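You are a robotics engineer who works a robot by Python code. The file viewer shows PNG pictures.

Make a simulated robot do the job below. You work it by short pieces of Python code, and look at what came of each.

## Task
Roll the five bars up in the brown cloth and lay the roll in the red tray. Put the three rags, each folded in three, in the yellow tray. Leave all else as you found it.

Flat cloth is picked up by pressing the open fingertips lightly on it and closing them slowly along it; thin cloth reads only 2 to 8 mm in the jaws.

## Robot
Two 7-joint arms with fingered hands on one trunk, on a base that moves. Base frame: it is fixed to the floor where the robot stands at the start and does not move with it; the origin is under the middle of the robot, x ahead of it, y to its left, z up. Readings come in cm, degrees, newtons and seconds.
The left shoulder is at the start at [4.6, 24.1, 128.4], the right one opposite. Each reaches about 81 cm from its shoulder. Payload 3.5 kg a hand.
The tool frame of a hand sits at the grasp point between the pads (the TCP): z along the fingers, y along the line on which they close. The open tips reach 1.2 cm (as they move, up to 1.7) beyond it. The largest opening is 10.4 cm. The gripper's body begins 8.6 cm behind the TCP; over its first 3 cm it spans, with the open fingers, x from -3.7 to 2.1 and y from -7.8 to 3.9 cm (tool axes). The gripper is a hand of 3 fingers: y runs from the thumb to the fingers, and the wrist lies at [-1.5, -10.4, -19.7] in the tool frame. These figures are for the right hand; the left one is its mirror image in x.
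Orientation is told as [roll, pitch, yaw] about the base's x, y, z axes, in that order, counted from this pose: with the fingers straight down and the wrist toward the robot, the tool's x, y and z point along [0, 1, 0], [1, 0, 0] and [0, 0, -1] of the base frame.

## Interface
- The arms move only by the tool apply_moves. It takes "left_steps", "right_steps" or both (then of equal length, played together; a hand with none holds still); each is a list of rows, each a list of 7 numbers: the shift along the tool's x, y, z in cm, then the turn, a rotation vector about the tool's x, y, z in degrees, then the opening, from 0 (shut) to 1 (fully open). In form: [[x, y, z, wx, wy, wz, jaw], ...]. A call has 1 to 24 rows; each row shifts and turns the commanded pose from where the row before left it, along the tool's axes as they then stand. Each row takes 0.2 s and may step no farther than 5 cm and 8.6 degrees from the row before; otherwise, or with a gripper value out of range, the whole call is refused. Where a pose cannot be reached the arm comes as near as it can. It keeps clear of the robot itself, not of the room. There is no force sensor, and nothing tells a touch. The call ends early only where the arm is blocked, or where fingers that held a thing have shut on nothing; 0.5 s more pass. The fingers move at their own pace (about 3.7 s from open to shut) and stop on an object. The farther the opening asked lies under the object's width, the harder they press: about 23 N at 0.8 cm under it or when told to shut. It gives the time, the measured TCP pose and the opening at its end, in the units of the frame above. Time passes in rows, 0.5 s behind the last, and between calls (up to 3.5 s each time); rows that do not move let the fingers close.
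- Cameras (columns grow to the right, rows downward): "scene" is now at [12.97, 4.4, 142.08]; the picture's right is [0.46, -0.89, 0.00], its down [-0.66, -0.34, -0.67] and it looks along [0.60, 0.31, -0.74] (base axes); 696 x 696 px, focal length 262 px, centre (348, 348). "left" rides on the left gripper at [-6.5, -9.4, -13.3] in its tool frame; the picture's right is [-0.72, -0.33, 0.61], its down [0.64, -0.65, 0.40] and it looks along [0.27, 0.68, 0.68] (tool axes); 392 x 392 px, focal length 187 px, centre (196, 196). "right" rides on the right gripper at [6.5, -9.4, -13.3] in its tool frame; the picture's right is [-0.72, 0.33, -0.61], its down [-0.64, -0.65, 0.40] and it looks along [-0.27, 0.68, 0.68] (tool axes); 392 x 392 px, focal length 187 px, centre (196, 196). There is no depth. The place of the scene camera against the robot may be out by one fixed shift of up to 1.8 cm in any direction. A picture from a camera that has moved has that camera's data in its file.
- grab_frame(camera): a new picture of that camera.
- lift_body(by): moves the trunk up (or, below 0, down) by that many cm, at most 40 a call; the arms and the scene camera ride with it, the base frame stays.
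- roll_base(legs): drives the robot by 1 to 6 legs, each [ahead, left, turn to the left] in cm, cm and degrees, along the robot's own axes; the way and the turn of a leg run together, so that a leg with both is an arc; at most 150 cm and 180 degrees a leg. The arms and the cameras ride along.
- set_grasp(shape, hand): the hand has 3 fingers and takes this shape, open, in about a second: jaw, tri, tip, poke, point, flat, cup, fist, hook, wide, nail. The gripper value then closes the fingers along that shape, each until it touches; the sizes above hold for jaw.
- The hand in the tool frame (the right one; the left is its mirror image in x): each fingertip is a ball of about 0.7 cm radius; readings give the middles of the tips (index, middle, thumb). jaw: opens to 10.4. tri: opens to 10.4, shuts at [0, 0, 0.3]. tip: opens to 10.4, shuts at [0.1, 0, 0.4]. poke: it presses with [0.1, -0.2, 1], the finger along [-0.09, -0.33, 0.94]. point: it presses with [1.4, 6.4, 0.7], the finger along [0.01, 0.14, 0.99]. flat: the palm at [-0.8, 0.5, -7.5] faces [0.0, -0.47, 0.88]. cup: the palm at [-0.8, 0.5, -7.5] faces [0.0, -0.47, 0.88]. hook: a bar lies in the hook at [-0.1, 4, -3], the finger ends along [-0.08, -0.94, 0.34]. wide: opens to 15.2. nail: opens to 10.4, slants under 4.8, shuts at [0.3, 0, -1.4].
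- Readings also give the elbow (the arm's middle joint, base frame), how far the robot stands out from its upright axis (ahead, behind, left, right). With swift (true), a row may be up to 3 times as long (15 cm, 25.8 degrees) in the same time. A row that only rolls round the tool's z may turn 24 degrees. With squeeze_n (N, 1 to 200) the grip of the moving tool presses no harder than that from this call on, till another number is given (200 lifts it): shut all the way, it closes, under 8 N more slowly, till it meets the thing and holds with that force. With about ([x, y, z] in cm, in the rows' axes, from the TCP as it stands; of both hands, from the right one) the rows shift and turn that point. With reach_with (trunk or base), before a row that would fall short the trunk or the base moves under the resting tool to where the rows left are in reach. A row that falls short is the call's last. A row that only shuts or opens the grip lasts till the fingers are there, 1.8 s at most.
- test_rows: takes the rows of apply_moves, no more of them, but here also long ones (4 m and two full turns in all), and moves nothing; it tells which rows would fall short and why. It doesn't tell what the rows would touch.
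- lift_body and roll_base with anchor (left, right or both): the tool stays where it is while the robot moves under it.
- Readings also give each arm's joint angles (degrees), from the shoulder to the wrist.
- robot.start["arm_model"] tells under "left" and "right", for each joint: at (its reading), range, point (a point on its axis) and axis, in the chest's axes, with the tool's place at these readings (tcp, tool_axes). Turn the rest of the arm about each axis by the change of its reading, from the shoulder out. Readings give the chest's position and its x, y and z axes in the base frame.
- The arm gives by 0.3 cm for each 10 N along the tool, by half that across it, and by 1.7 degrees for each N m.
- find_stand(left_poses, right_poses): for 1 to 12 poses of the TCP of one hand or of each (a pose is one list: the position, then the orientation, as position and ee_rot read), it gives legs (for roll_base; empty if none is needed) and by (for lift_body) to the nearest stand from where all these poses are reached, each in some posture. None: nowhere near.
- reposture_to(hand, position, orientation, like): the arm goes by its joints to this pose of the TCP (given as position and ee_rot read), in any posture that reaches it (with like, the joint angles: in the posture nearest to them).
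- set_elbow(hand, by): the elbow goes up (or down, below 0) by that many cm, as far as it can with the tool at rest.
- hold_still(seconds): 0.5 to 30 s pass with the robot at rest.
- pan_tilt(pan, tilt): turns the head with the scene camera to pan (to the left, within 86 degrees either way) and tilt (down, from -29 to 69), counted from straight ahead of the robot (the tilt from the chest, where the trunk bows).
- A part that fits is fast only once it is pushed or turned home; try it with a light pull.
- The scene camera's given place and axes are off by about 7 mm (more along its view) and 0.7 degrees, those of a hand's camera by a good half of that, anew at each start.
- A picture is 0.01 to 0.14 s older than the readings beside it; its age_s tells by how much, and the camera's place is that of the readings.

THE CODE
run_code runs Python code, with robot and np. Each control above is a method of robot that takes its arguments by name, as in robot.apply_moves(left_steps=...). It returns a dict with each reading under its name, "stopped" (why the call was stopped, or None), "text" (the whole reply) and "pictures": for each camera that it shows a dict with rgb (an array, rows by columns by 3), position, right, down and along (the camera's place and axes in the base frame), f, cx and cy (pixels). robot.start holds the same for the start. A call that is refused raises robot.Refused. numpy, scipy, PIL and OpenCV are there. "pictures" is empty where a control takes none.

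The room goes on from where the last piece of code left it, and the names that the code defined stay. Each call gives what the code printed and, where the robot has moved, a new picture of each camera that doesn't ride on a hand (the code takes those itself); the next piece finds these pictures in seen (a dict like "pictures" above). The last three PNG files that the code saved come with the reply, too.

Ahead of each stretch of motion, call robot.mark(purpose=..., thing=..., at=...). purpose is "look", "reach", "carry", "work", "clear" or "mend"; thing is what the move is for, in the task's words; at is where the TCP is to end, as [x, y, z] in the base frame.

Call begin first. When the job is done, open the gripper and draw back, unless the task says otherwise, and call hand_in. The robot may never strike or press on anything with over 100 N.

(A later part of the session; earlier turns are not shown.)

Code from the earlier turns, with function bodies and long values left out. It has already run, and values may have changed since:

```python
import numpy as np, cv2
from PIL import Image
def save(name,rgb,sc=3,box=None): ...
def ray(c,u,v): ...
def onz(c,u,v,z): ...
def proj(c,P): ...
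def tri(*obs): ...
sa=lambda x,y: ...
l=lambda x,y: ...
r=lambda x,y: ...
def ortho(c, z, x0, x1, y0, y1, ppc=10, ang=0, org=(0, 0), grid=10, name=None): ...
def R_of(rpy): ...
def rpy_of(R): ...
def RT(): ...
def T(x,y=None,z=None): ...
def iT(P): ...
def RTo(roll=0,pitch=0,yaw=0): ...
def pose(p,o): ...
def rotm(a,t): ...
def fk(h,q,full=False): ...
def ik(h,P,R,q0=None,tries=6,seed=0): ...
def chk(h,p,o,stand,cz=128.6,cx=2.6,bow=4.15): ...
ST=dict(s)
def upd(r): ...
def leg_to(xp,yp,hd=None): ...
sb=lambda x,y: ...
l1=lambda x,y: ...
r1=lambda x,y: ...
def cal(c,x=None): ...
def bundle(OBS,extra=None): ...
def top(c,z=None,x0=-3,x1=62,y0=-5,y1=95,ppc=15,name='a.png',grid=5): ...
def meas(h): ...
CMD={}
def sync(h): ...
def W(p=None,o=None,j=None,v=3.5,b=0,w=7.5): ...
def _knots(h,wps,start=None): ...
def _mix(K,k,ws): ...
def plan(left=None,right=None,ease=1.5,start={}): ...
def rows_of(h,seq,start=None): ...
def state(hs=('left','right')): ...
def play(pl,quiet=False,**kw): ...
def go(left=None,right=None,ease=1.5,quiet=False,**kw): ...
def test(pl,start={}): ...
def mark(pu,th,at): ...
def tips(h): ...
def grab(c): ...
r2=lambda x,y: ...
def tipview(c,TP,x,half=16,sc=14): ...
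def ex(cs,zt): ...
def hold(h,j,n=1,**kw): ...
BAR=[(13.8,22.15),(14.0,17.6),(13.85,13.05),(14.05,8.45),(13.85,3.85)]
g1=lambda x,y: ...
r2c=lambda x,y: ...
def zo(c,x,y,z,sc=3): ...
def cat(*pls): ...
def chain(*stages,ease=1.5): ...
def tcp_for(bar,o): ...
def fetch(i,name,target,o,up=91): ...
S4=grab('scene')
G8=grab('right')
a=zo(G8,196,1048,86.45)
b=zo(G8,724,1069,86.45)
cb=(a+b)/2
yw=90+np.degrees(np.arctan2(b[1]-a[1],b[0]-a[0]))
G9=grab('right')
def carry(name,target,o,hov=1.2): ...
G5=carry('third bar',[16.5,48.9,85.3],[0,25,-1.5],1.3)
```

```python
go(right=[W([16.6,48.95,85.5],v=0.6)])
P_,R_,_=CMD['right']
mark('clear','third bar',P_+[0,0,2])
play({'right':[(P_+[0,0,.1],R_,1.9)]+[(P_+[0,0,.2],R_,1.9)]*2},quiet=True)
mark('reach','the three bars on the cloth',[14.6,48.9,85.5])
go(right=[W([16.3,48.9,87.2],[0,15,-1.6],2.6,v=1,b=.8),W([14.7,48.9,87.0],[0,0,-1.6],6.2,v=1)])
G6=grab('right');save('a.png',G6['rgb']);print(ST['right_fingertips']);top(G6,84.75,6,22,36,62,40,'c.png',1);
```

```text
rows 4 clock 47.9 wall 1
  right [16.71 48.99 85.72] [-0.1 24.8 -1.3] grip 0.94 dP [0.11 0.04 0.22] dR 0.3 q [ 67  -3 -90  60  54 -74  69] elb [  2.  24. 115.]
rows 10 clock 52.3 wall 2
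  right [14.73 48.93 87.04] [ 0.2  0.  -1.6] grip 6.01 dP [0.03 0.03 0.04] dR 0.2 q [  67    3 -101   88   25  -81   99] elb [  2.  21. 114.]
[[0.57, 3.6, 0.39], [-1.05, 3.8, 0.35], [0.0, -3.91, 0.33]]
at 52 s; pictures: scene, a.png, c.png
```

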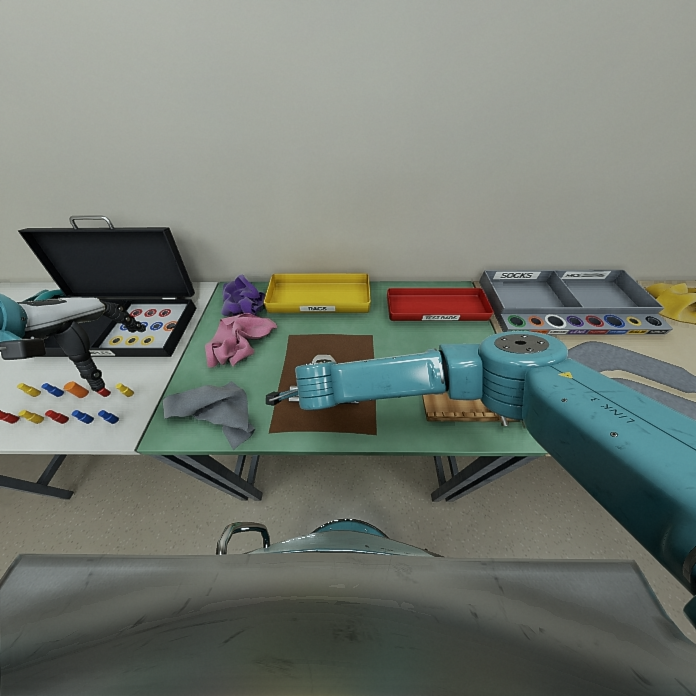

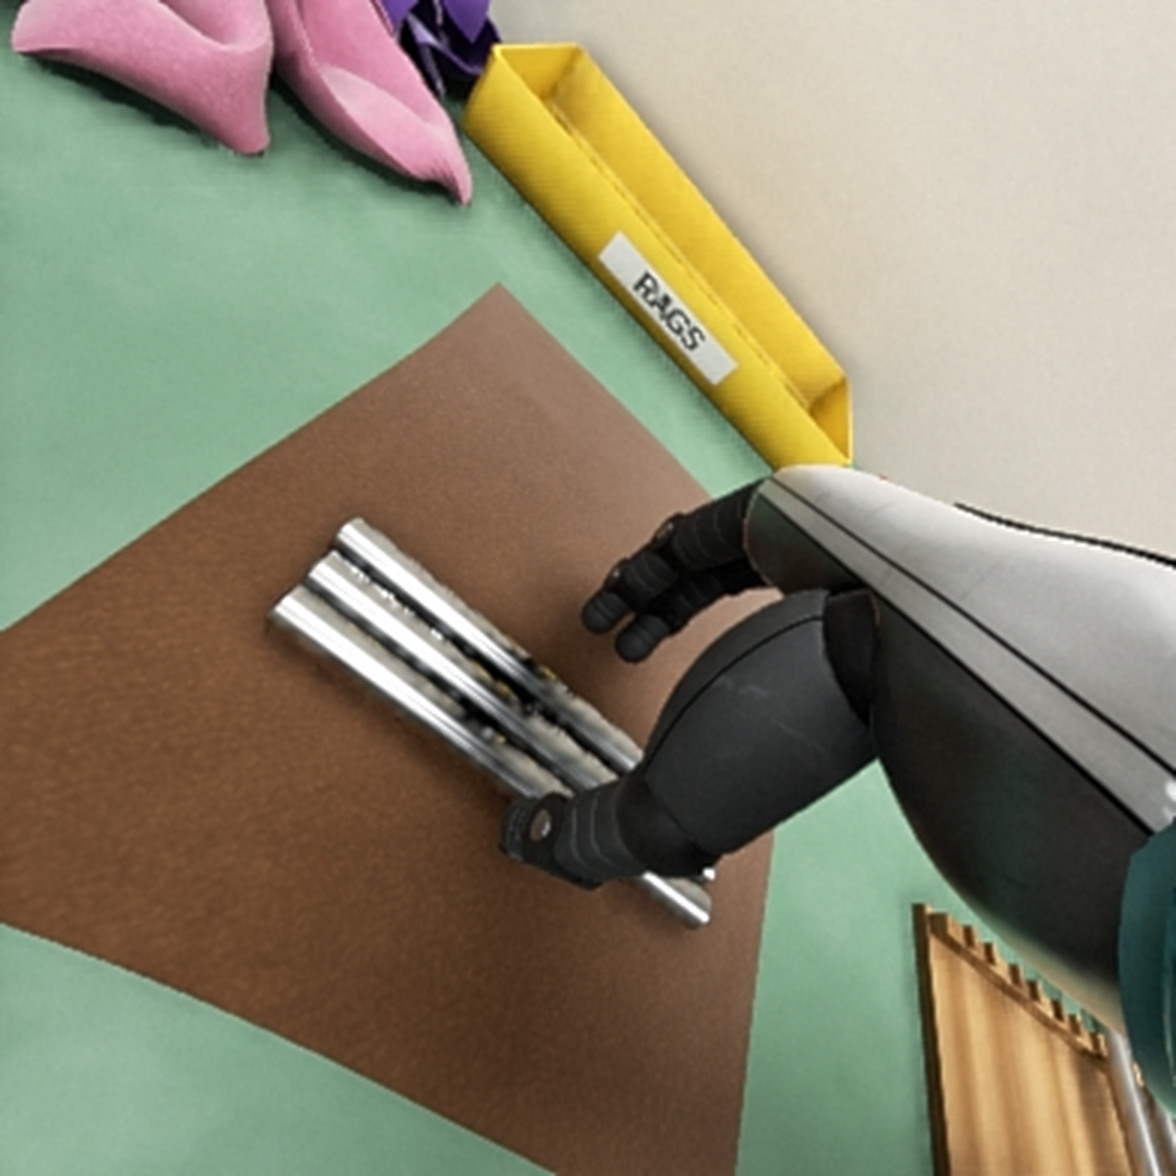

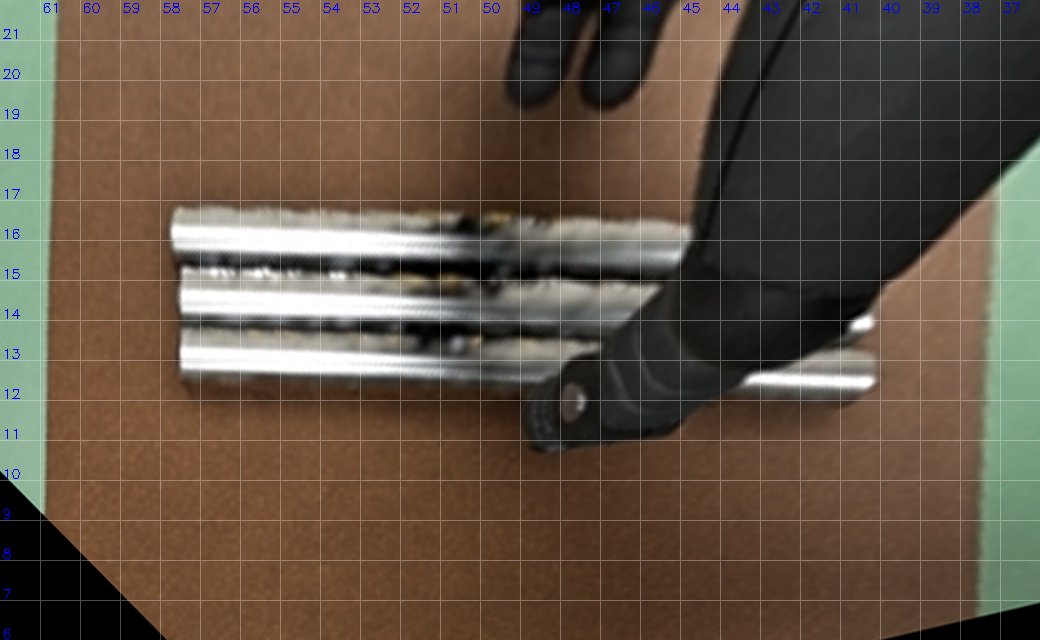

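```python
mark('work','the three bars on the cloth',[14.55,48.9,85.5])
play(chain(dict(right=[W([14.55,48.9,85.5],None,5.4,v=.8)]),dict(right=[W([14.55,48.9,85.6],None,3.2,v=.8)]),dict(n=3,right=3.2)),squeeze_n=5)
G6=grab('right');save('a.png',G6['rgb']);print(ST['right_fingertips']);top(G6,84.75,6,22,36,62,40,'c.png',1);
```

```text
rows 13 clock 57.0 wall 7
  right [14.53 48.96 85.66] [ 0.2  0.  -1.6] grip 3.63 dP [-0.02  0.06  0.06] dR 0.2 q [  65    3 -102   86   23  -80   99] elb [  1.  21. 113.]
[[0.61, 2.51, 0.41], [-1.08, 2.6, 0.36], [0.06, -2.44, 0.35]]
at 57 s; pictures: scene, a.png, c.png
```

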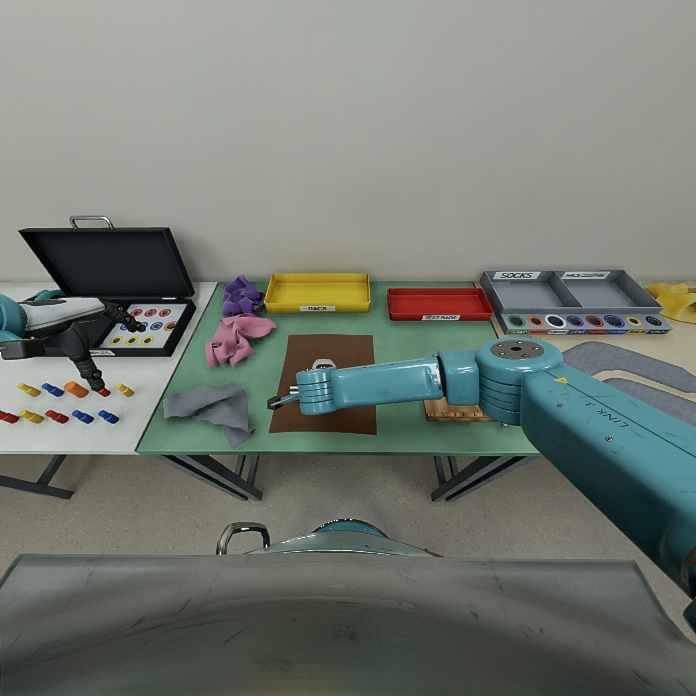

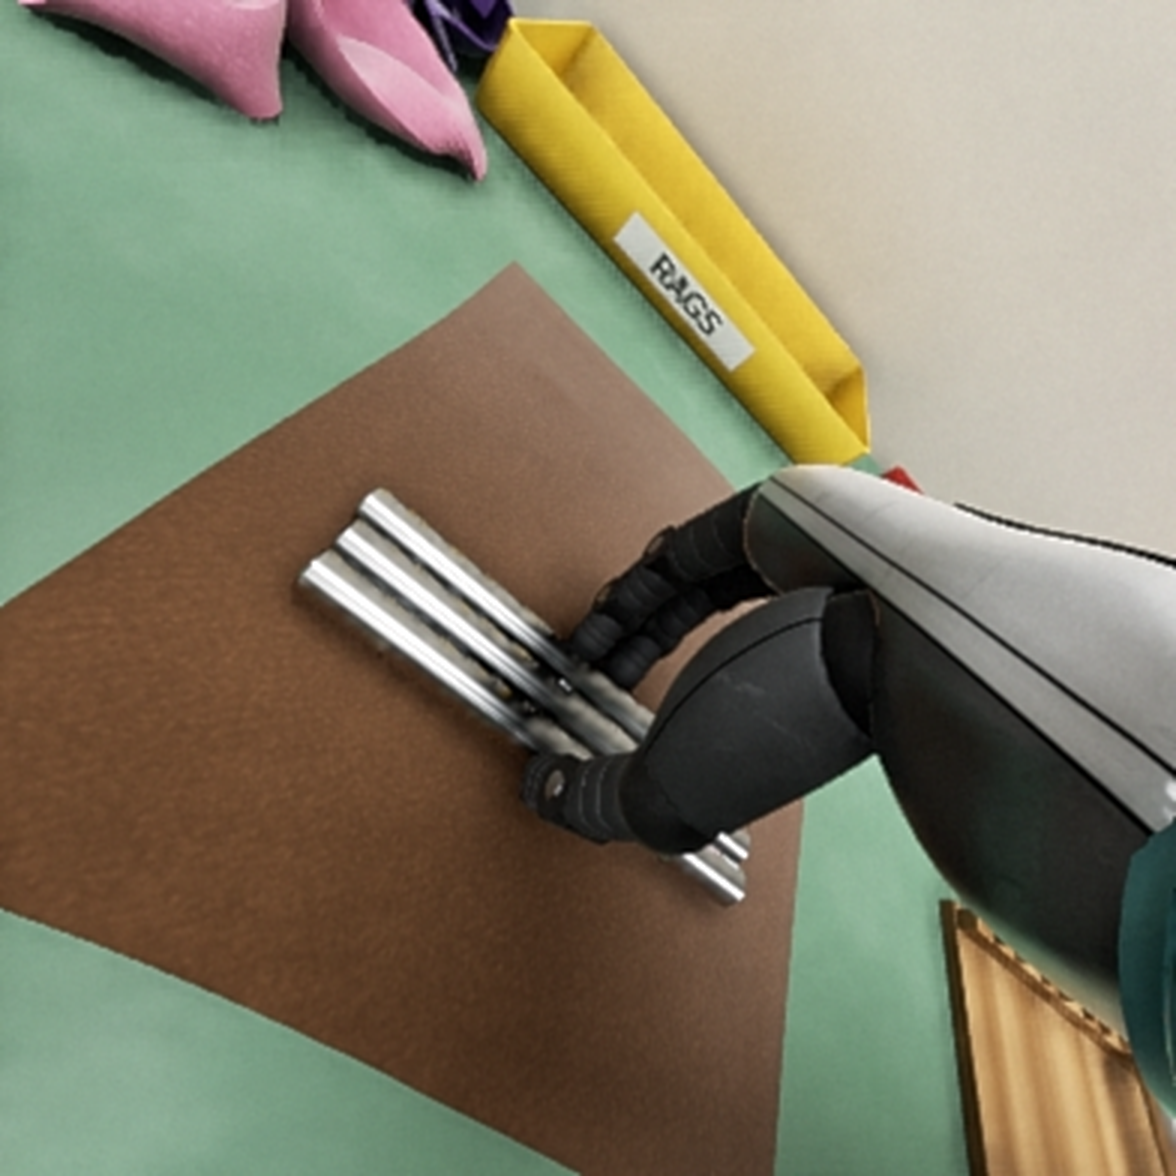

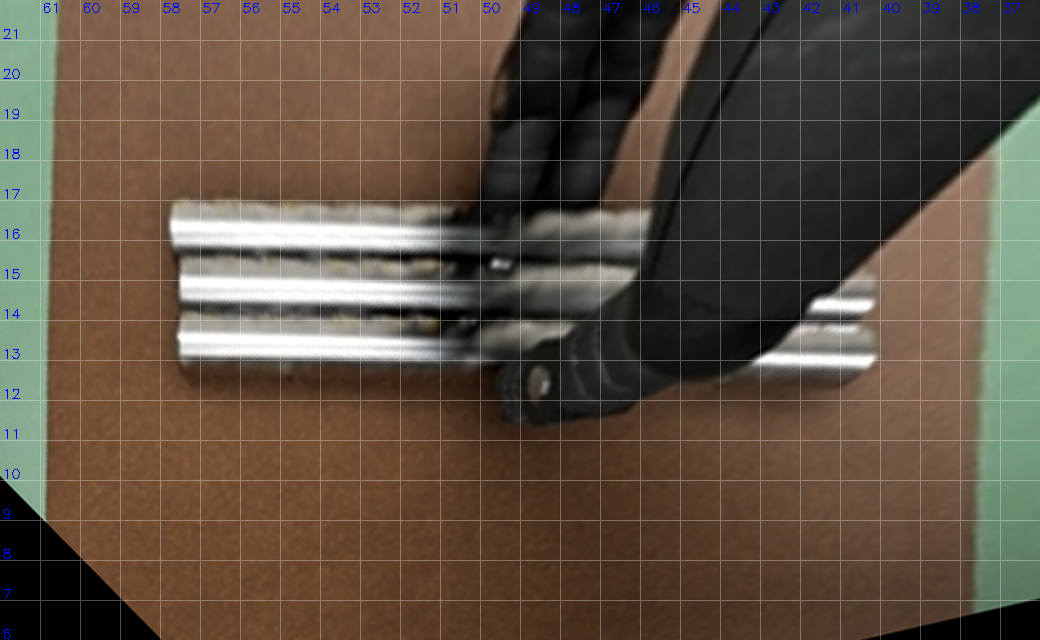

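```python
P_,R_,_=CMD['right']
mark('clear','the three bars on the cloth',P_+[0,0,2])
play({'right':[(P_,R_,4.6)]*3},quiet=True,squeeze_n=15)
def pick(i,name,z=86.6,up=91,j0=None):
    P_=CMD['right'][0]
    mark('reach',name,[*BAR[i],z])
    go(right=[W([P_[0]+.3,P_[1],up],j=j0 or CMD['right'][2],v=2,b=2.5),W([BAR[i][0],BAR[i][1]+.05,92],[0,0,90],3.0,b=2,v=3.5),W([BAR[i][0],BAR[i][1]+.05,z],v=1.5)],quiet=True)
    return grab('scene'),grab('right')
BAR[3]=(14.1,8.5)
Sx,Gx=pick(3,'fourth bar')
top(Sx,84.9,6,22,36,62,40,'a.png',1);top(Gx,86.45,2,26,-2,20,35,'b.png',1);save('c.png',Gx['rgb'],8,(180,80,280,170))
```

```text
at 63 s; pictures: scene, a.png, b.png, c.png
```

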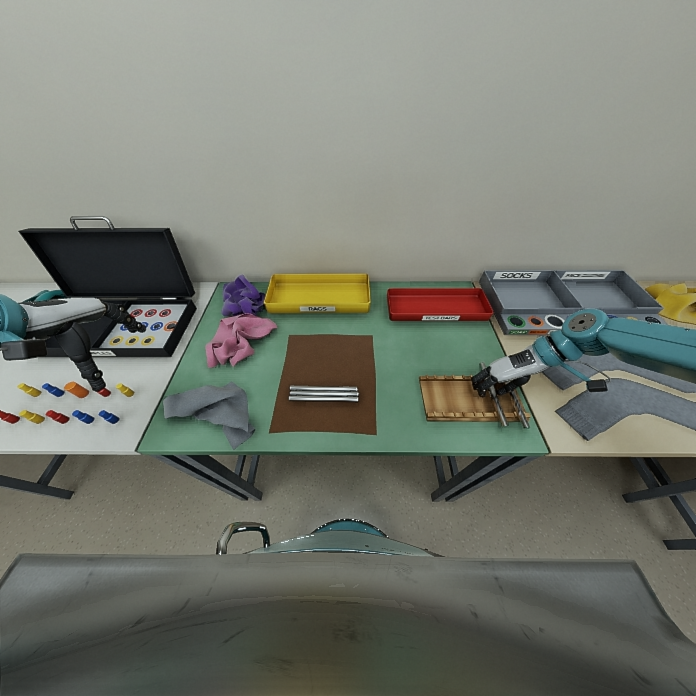

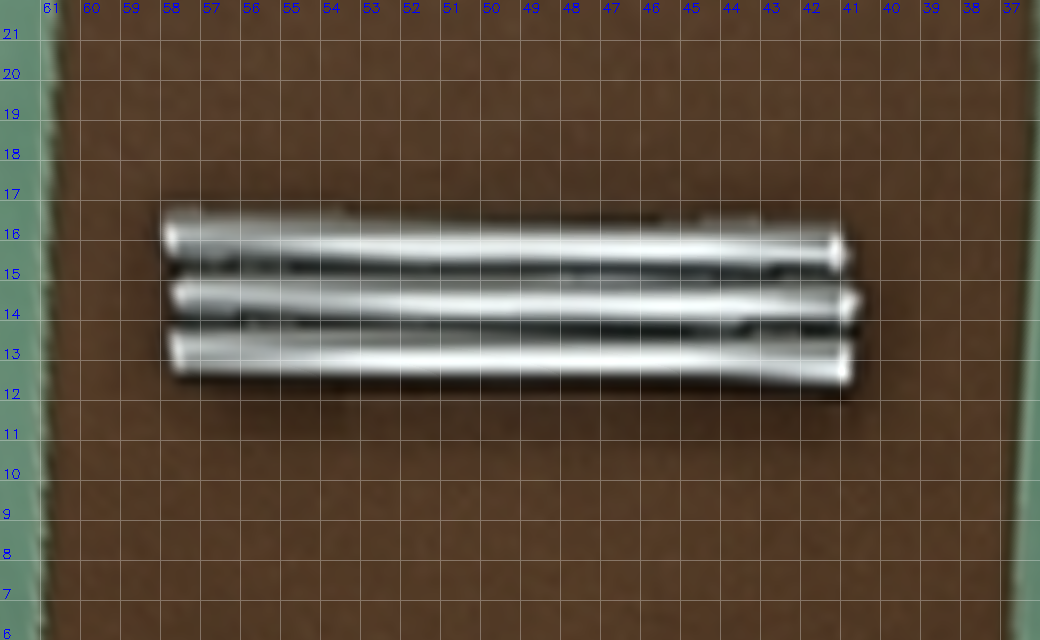

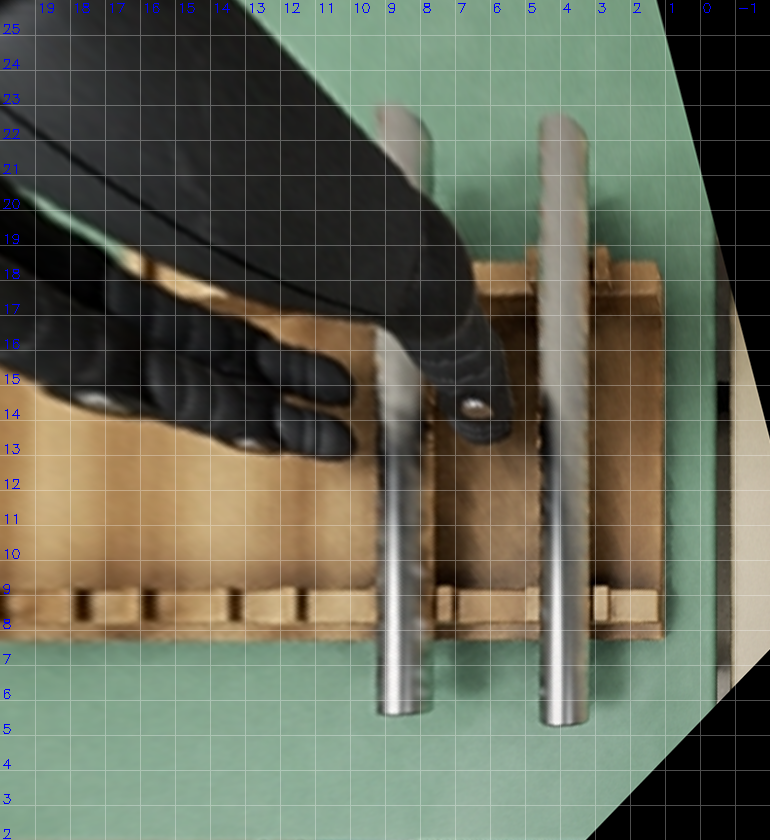

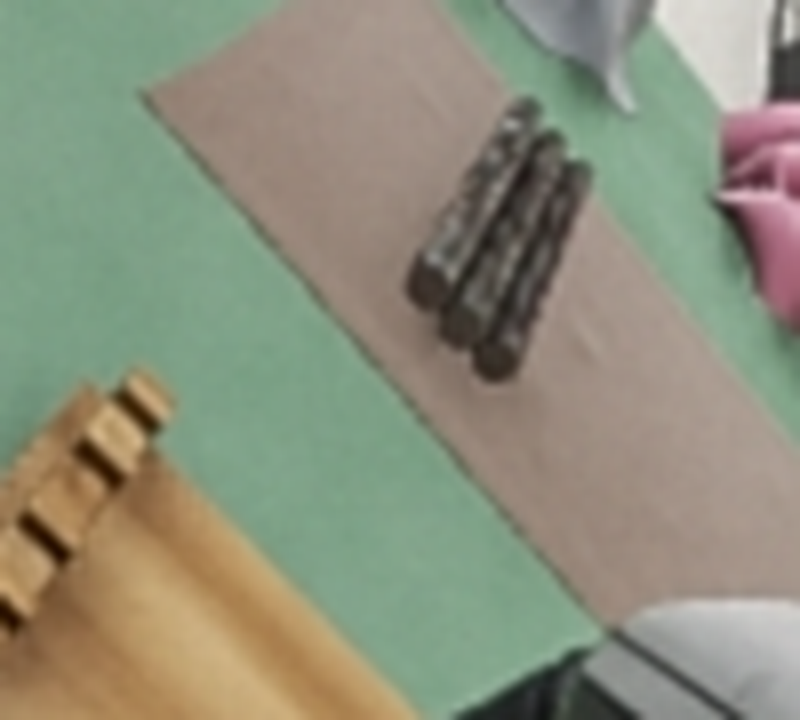

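```python
hold('right',0,1,squeeze_n=15,quiet=True);print(ST['right_fingertips'],ST['right_grip_width'])
BT=np.array([0,-0.1,0.15])
G5=carry('fourth bar',[13.85,48.95,86.1],[0,10,-1.5],1.3)
save('a.png',G5['rgb']);top(G5,87.4,6,22,36,62,40,'b.png',1);top(G5,84.9,6,22,36,62,40,'c.png',1);
```

```text
[[0.53, 0.76, 0.41], [-1.08, 1.06, 0.27], [-0.04, -1.42, 0.25]] 1.01
rows 21 clock 69.6 wall 2
  right [14.   48.94 87.57] [-0.2 10.  -1.5] grip 0.9 dP [ 0.02 -0.01  0.04] dR 0.2 q [  71    3 -101   84   40  -78   94] elb [  3.  21. 116.]
[[0.49, 0.81, 0.34], [-1.06, 0.86, 0.42], [-0.05, -1.51, 0.27]]
at 70 s; pictures: scene, a.png, b.png, c.png
```

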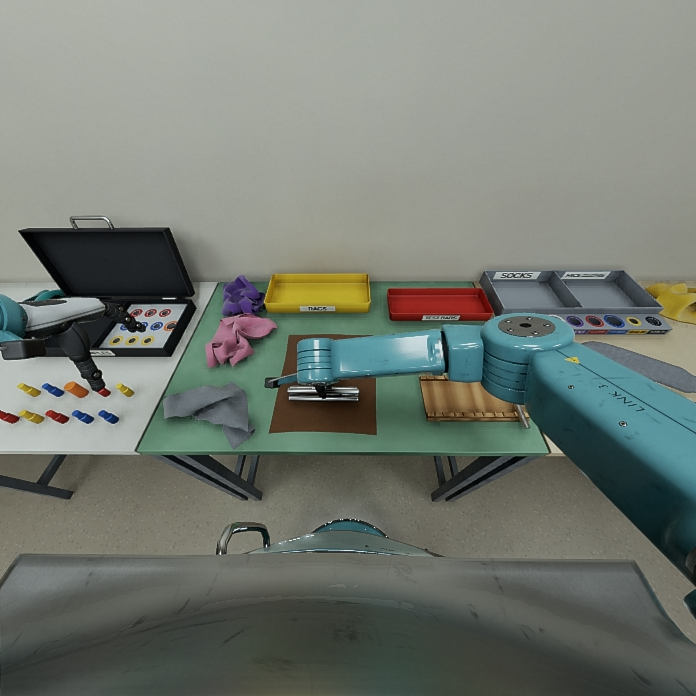

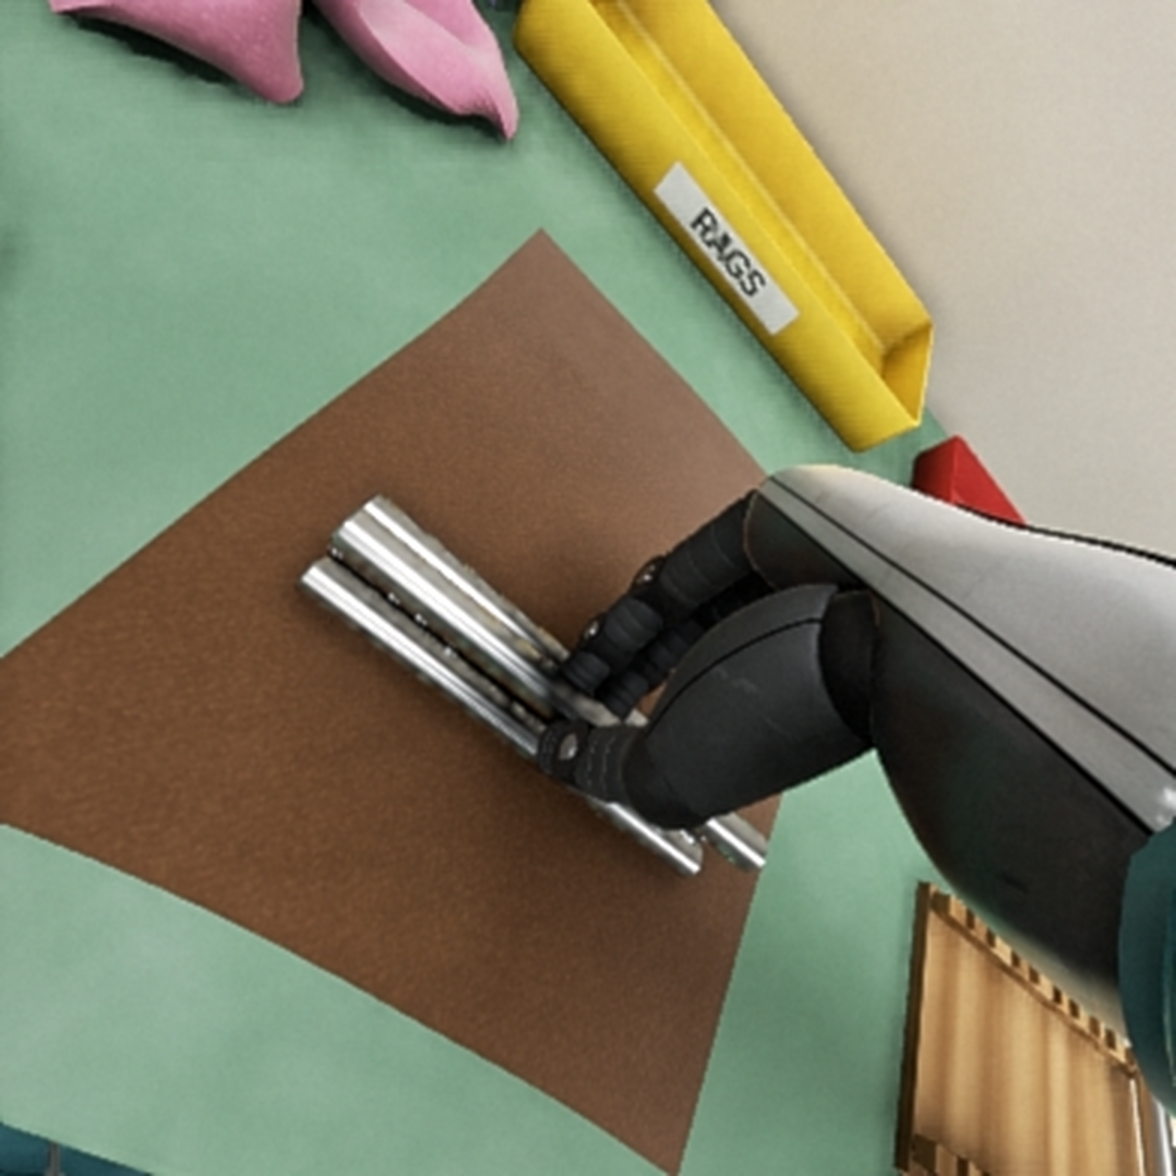

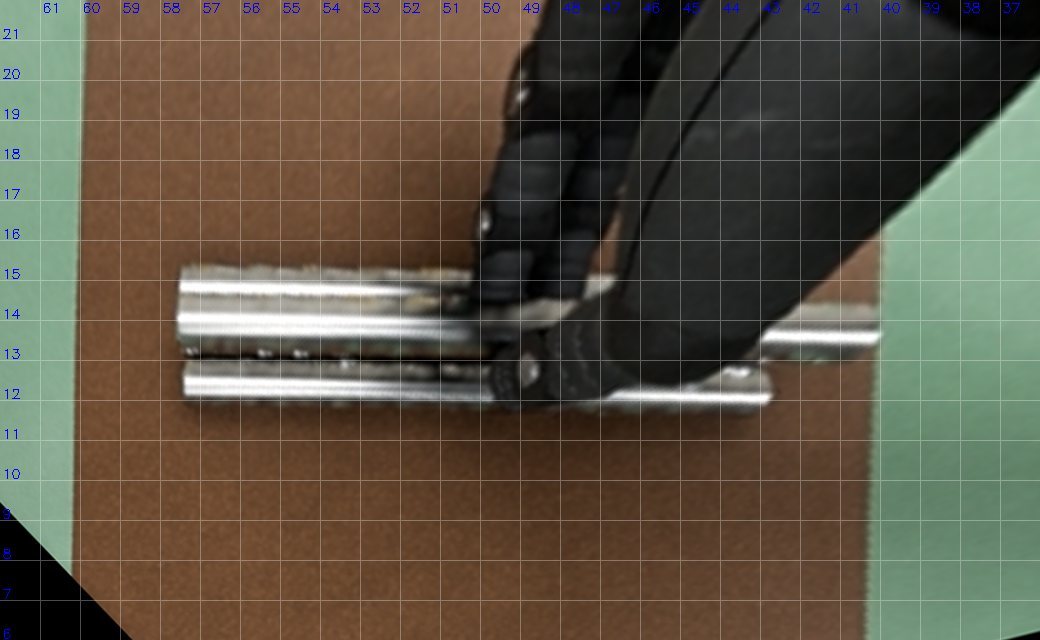

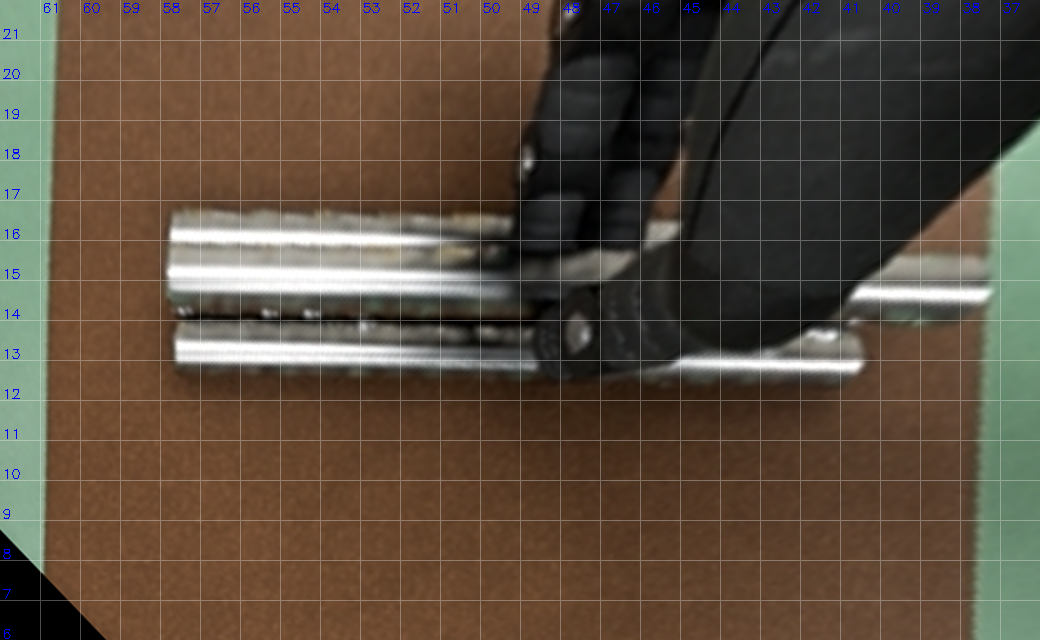

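```python
go(right=[W([14.0,48.98,86.6],[0,-2,-1.6],v=0.6,w=4)])
P_,R_,_=CMD['right']
mark('clear','fourth bar',P_+[0,0,2])
play({'right':[(P_,R_,1.8)]+[(P_+[0,0,.1],R_,1.8)]*3})
G6=grab('right');save('a.png',G6['rgb']);print(ST['right_fingertips']);top(G6,85.3,6,22,36,62,40,'c.png',1);
```

```text
rows 5 clock 71.0 wall 1
  right [14.07 49.03 86.63] [ 0.  -2.1 -1.5] grip 0.9 dP [0.07 0.05 0.03] dR 0.1 q [  70    2 -107   89   25  -81  105] elb [  2.  21. 115.]
rows 4 clock 72.6 wall 2
  right [14.07 49.03 86.72] [ 0.1 -2.1 -1.5] grip 1.87 dP [0.07 0.05 0.02] dR 0.2 q [  70    2 -107   89   25  -81  105] elb [  2.  21. 115.]
[[0.55, 1.52, 0.4], [-1.19, 1.56, 0.42], [0.04, -1.72, 0.3]]
at 73 s; pictures: scene, a.png, c.png
```

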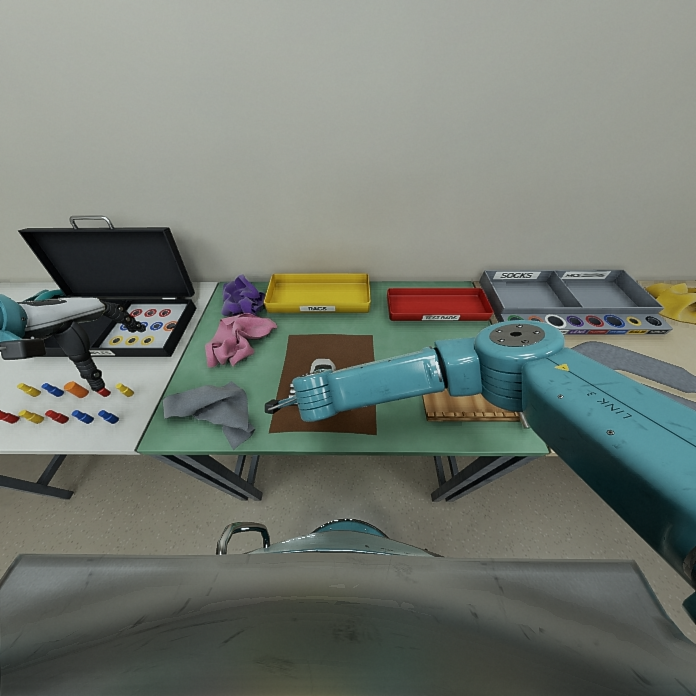

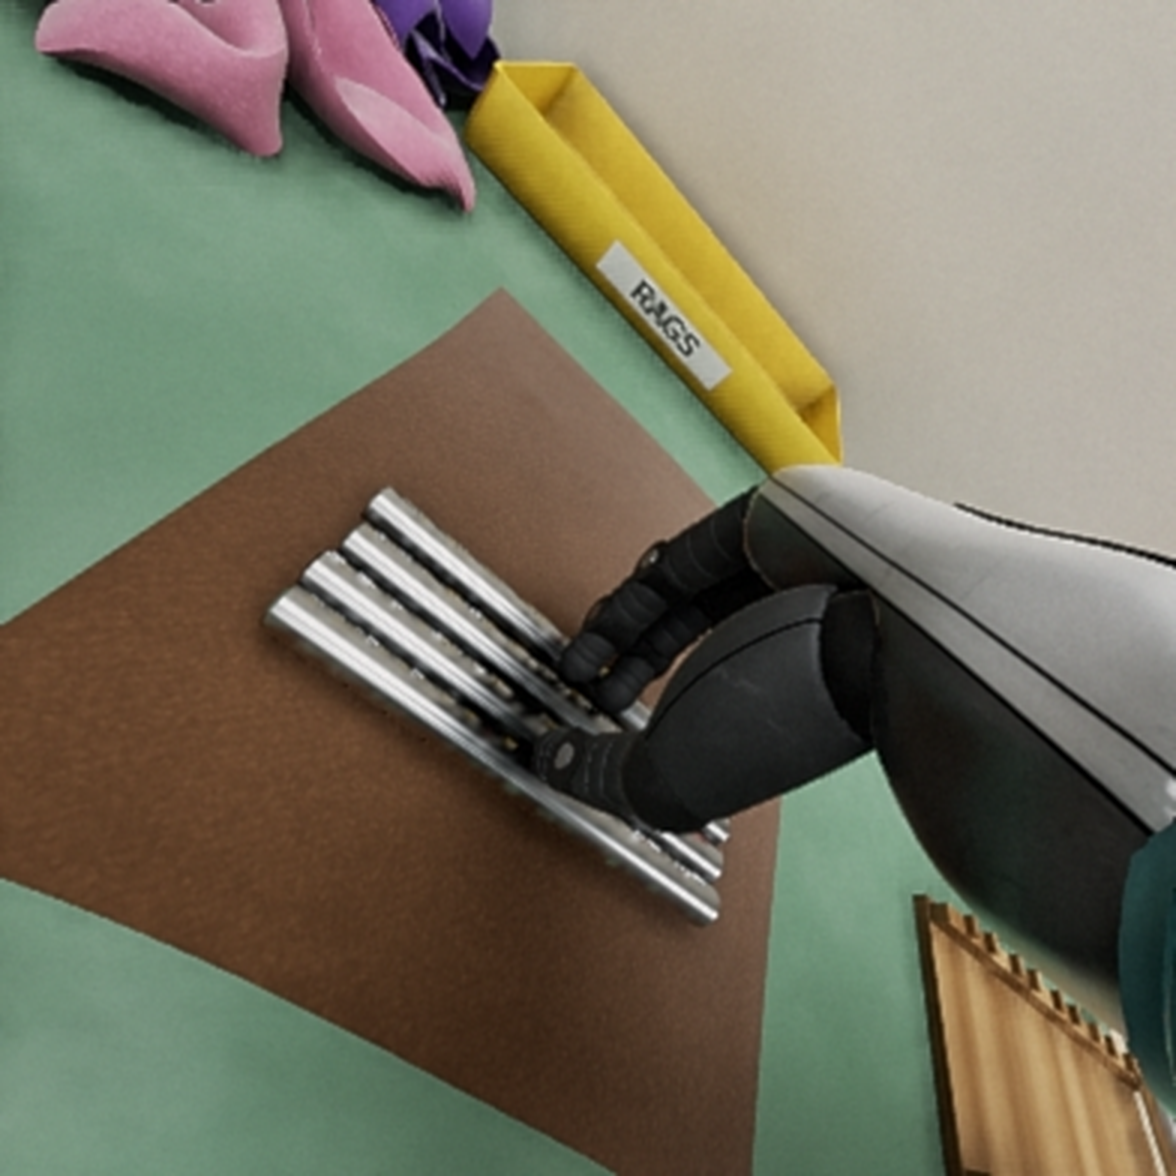

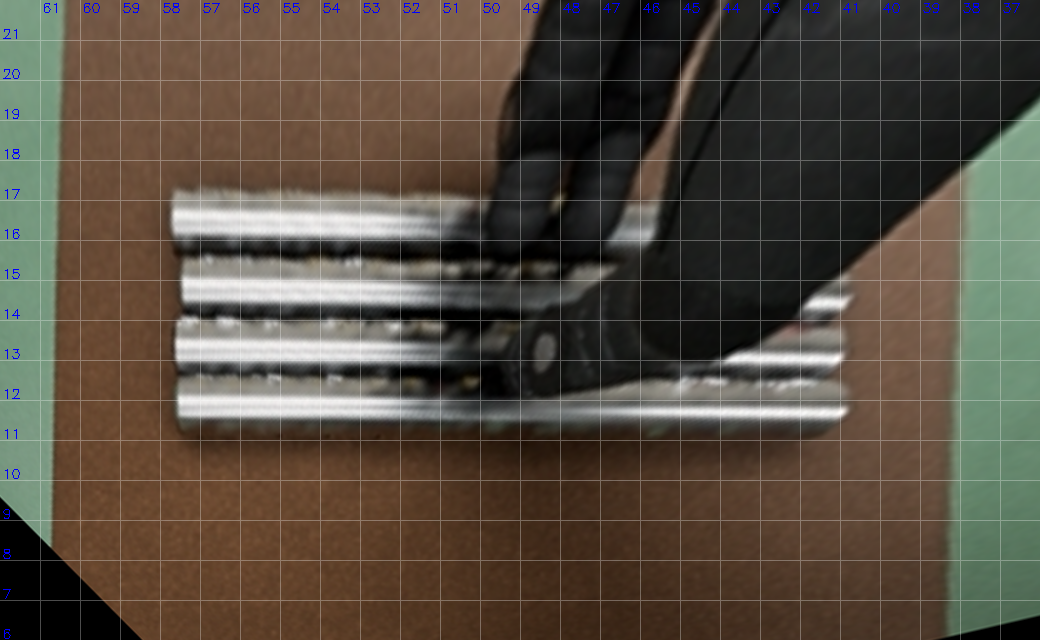

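```python
BAR[4]=(13.8,3.9)
Sx,Gx=pick(4,'fifth bar',j0=2.2)
top(Sx,84.9,6,22,36,62,40,'a.png',1)
hold('right',0,1,squeeze_n=15,quiet=True);print(ST['right_fingertips'],ST['right_grip_width'])
G5=carry('fifth bar',[19.5,48.95,85.15],[0,5,-1.5],1.0)
top(G5,86.15,8,24,36,62,40,'b.png',1);top(G5,84.9,8,24,36,62,40,'c.png',1);
```

```text
[[0.61, 0.85, 0.46], [-1.13, 0.83, 0.35], [0.0, -1.36, 0.32]] 0.82
rows 24 clock 84.5 wall 3
  right [19.64 48.96 86.4 ] [-0.1  5.  -1.5] grip 0.7 dP [0.02 0.01 0.11] dR 0.1 q [  70    0 -101   72   36  -70   90] elb [  3.  23. 116.]
[[0.61, 0.85, 0.46], [-1.2, 0.87, 0.31], [-0.1, -1.43, 0.32]]
at 85 s; pictures: scene, a.png, b.png, c.png
```

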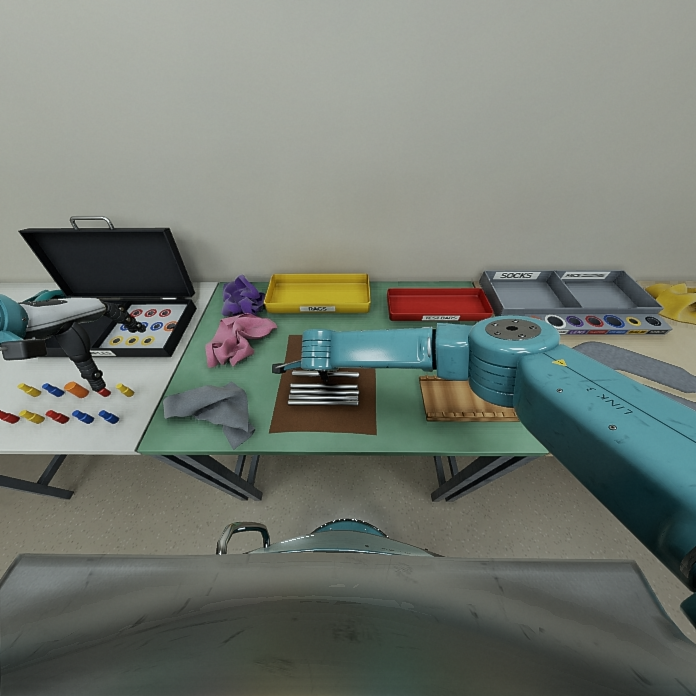

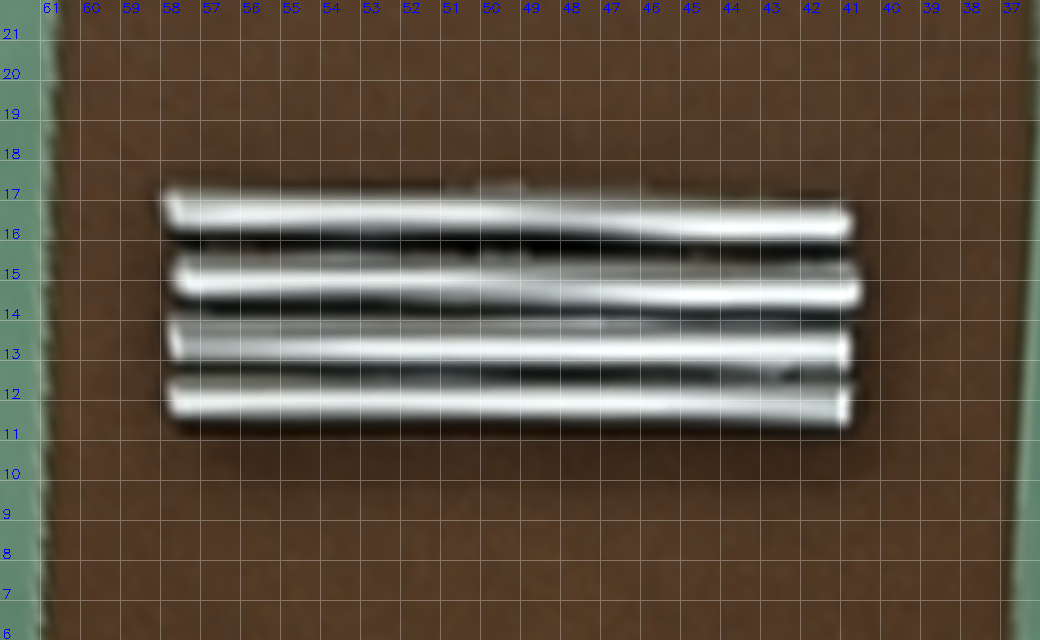

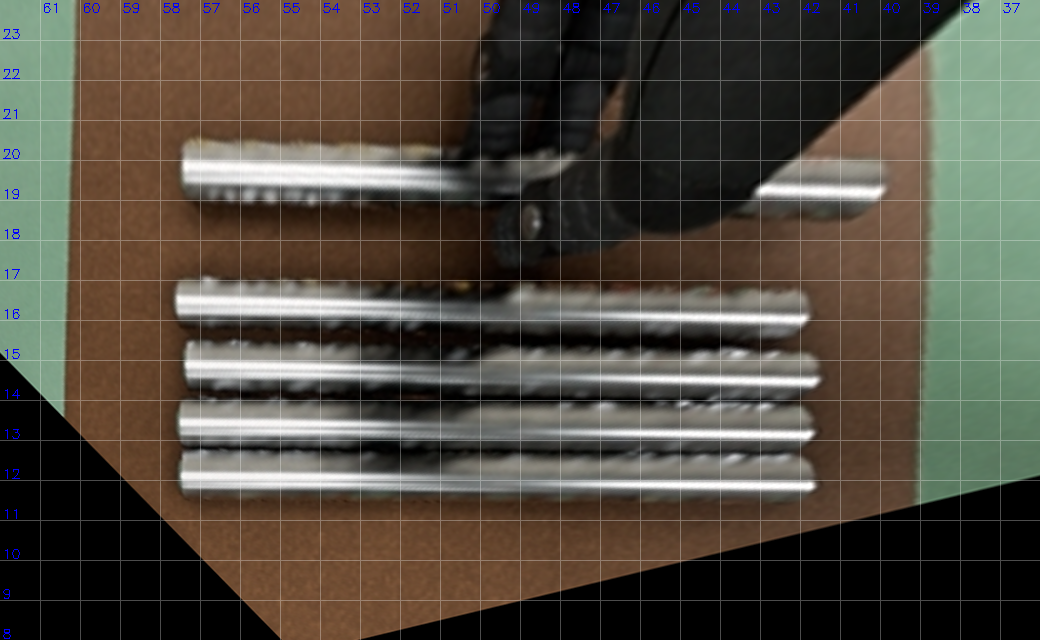

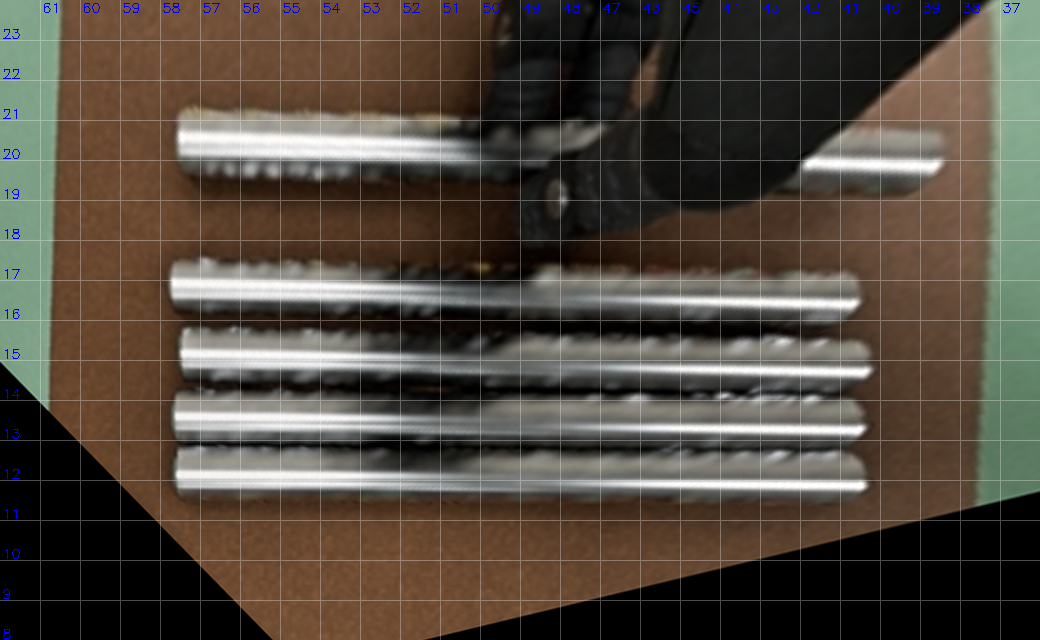

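```python
go(right=[W([19.55,49.25,85.4],[0,3,-1.3],v=0.6)],quiet=True)
P_,R_,_=CMD['right']
mark('clear','fifth bar',P_+[0,0,3])
play({'right':[(P_,R_,1.8)]+[(P_+[0,0,.1],R_,1.8)]*2},quiet=True)
mark('reach','brown cloth, near edge',[7.3,39.2,85.2])
pl=plan(right=[W([19.55,49.2,89.5],j=2.0,b=2,v=1.8),W([7.2,39.3,89.5],[0,0,-1],2.8,b=2,v=2.5),W([7.2,39.3,86.6],v=1.5)],
        left=[W([8.8,77,104],j=8,b=2),W([7.5,58.8,90.5],[0,0,-1],2.8,b=2),W([7.5,58.8,86.6],v=1.5)])
test(pl)
```

```text
18 rows: every row is in reach
left fingertips at the last pose, as now bent (base frame): [[51.3, 60.3, 86.3], [50.9, 62.0, 86.2], [39.9, 57.6, 86.4]]
right fingertips at the last pose, as now bent (base frame): [[52.4, 41.6, 86.3], [52.8, 40.0, 86.3], [49.3, 40.0, 86.4]]
at 88 s; pictures: scene
```

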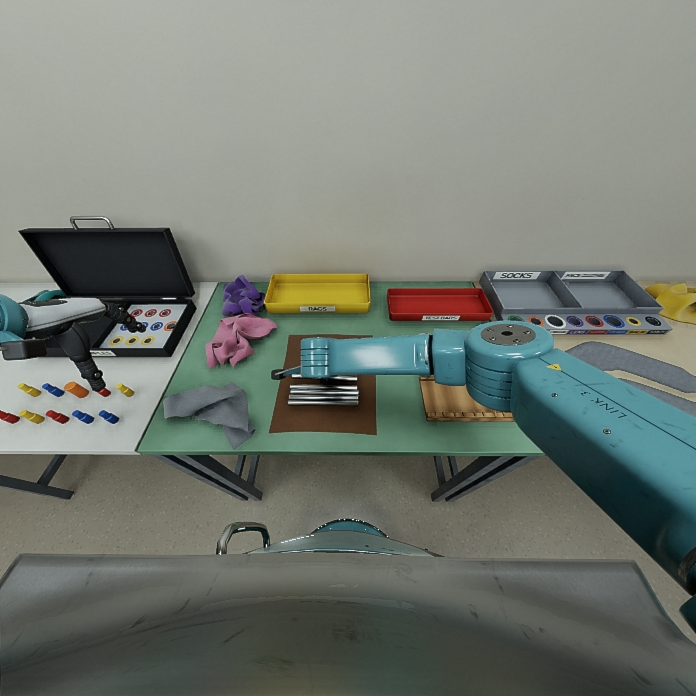

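```python
play(pl)
GL=grab('left');GR=grab('right');print(ST['left_fingertips'],ST['right_fingertips'])
Image.fromarray(np.hstack([cv2.resize(g['rgb'],None,fx=2.4,fy=2.4,interpolation=cv2.INTER_CUBIC) for g in(GL,GR)])).save('a.png')
Image.fromarray(np.vstack([top(g,84.05,0,22,33,65,32,None,1) for g in(GL,GR)])).save('b.png')
```

```text
rows 18 clock 91.9 wall 2
  left [ 7.41 58.81 86.59] [ 0.1  0.1 -1.1] grip 2.73 dP [-0.09  0.01 -0.01] dR 0.2 q [ 11  33 -46 125  -1 -81  53] elb [-20.  83. 102.]
  right [ 7.18 39.35 86.69] [ 0.1  0.3 -1.4] grip 2.73 dP [-0.02  0.05  0.09] dR 0.5 q [  68   20 -111  115   19  -88  110] elb [  1.  12. 115.]
[[-0.65, 2.04, 0.39], [1.08, 2.1, 0.38], [0.03, -2.23, 0.29]] [[0.58, 2.12, 0.4], [-1.01, 2.13, 0.37], [-0.1, -2.15, 0.28]]
at 92 s; pictures: scene, a.png, b.png
```

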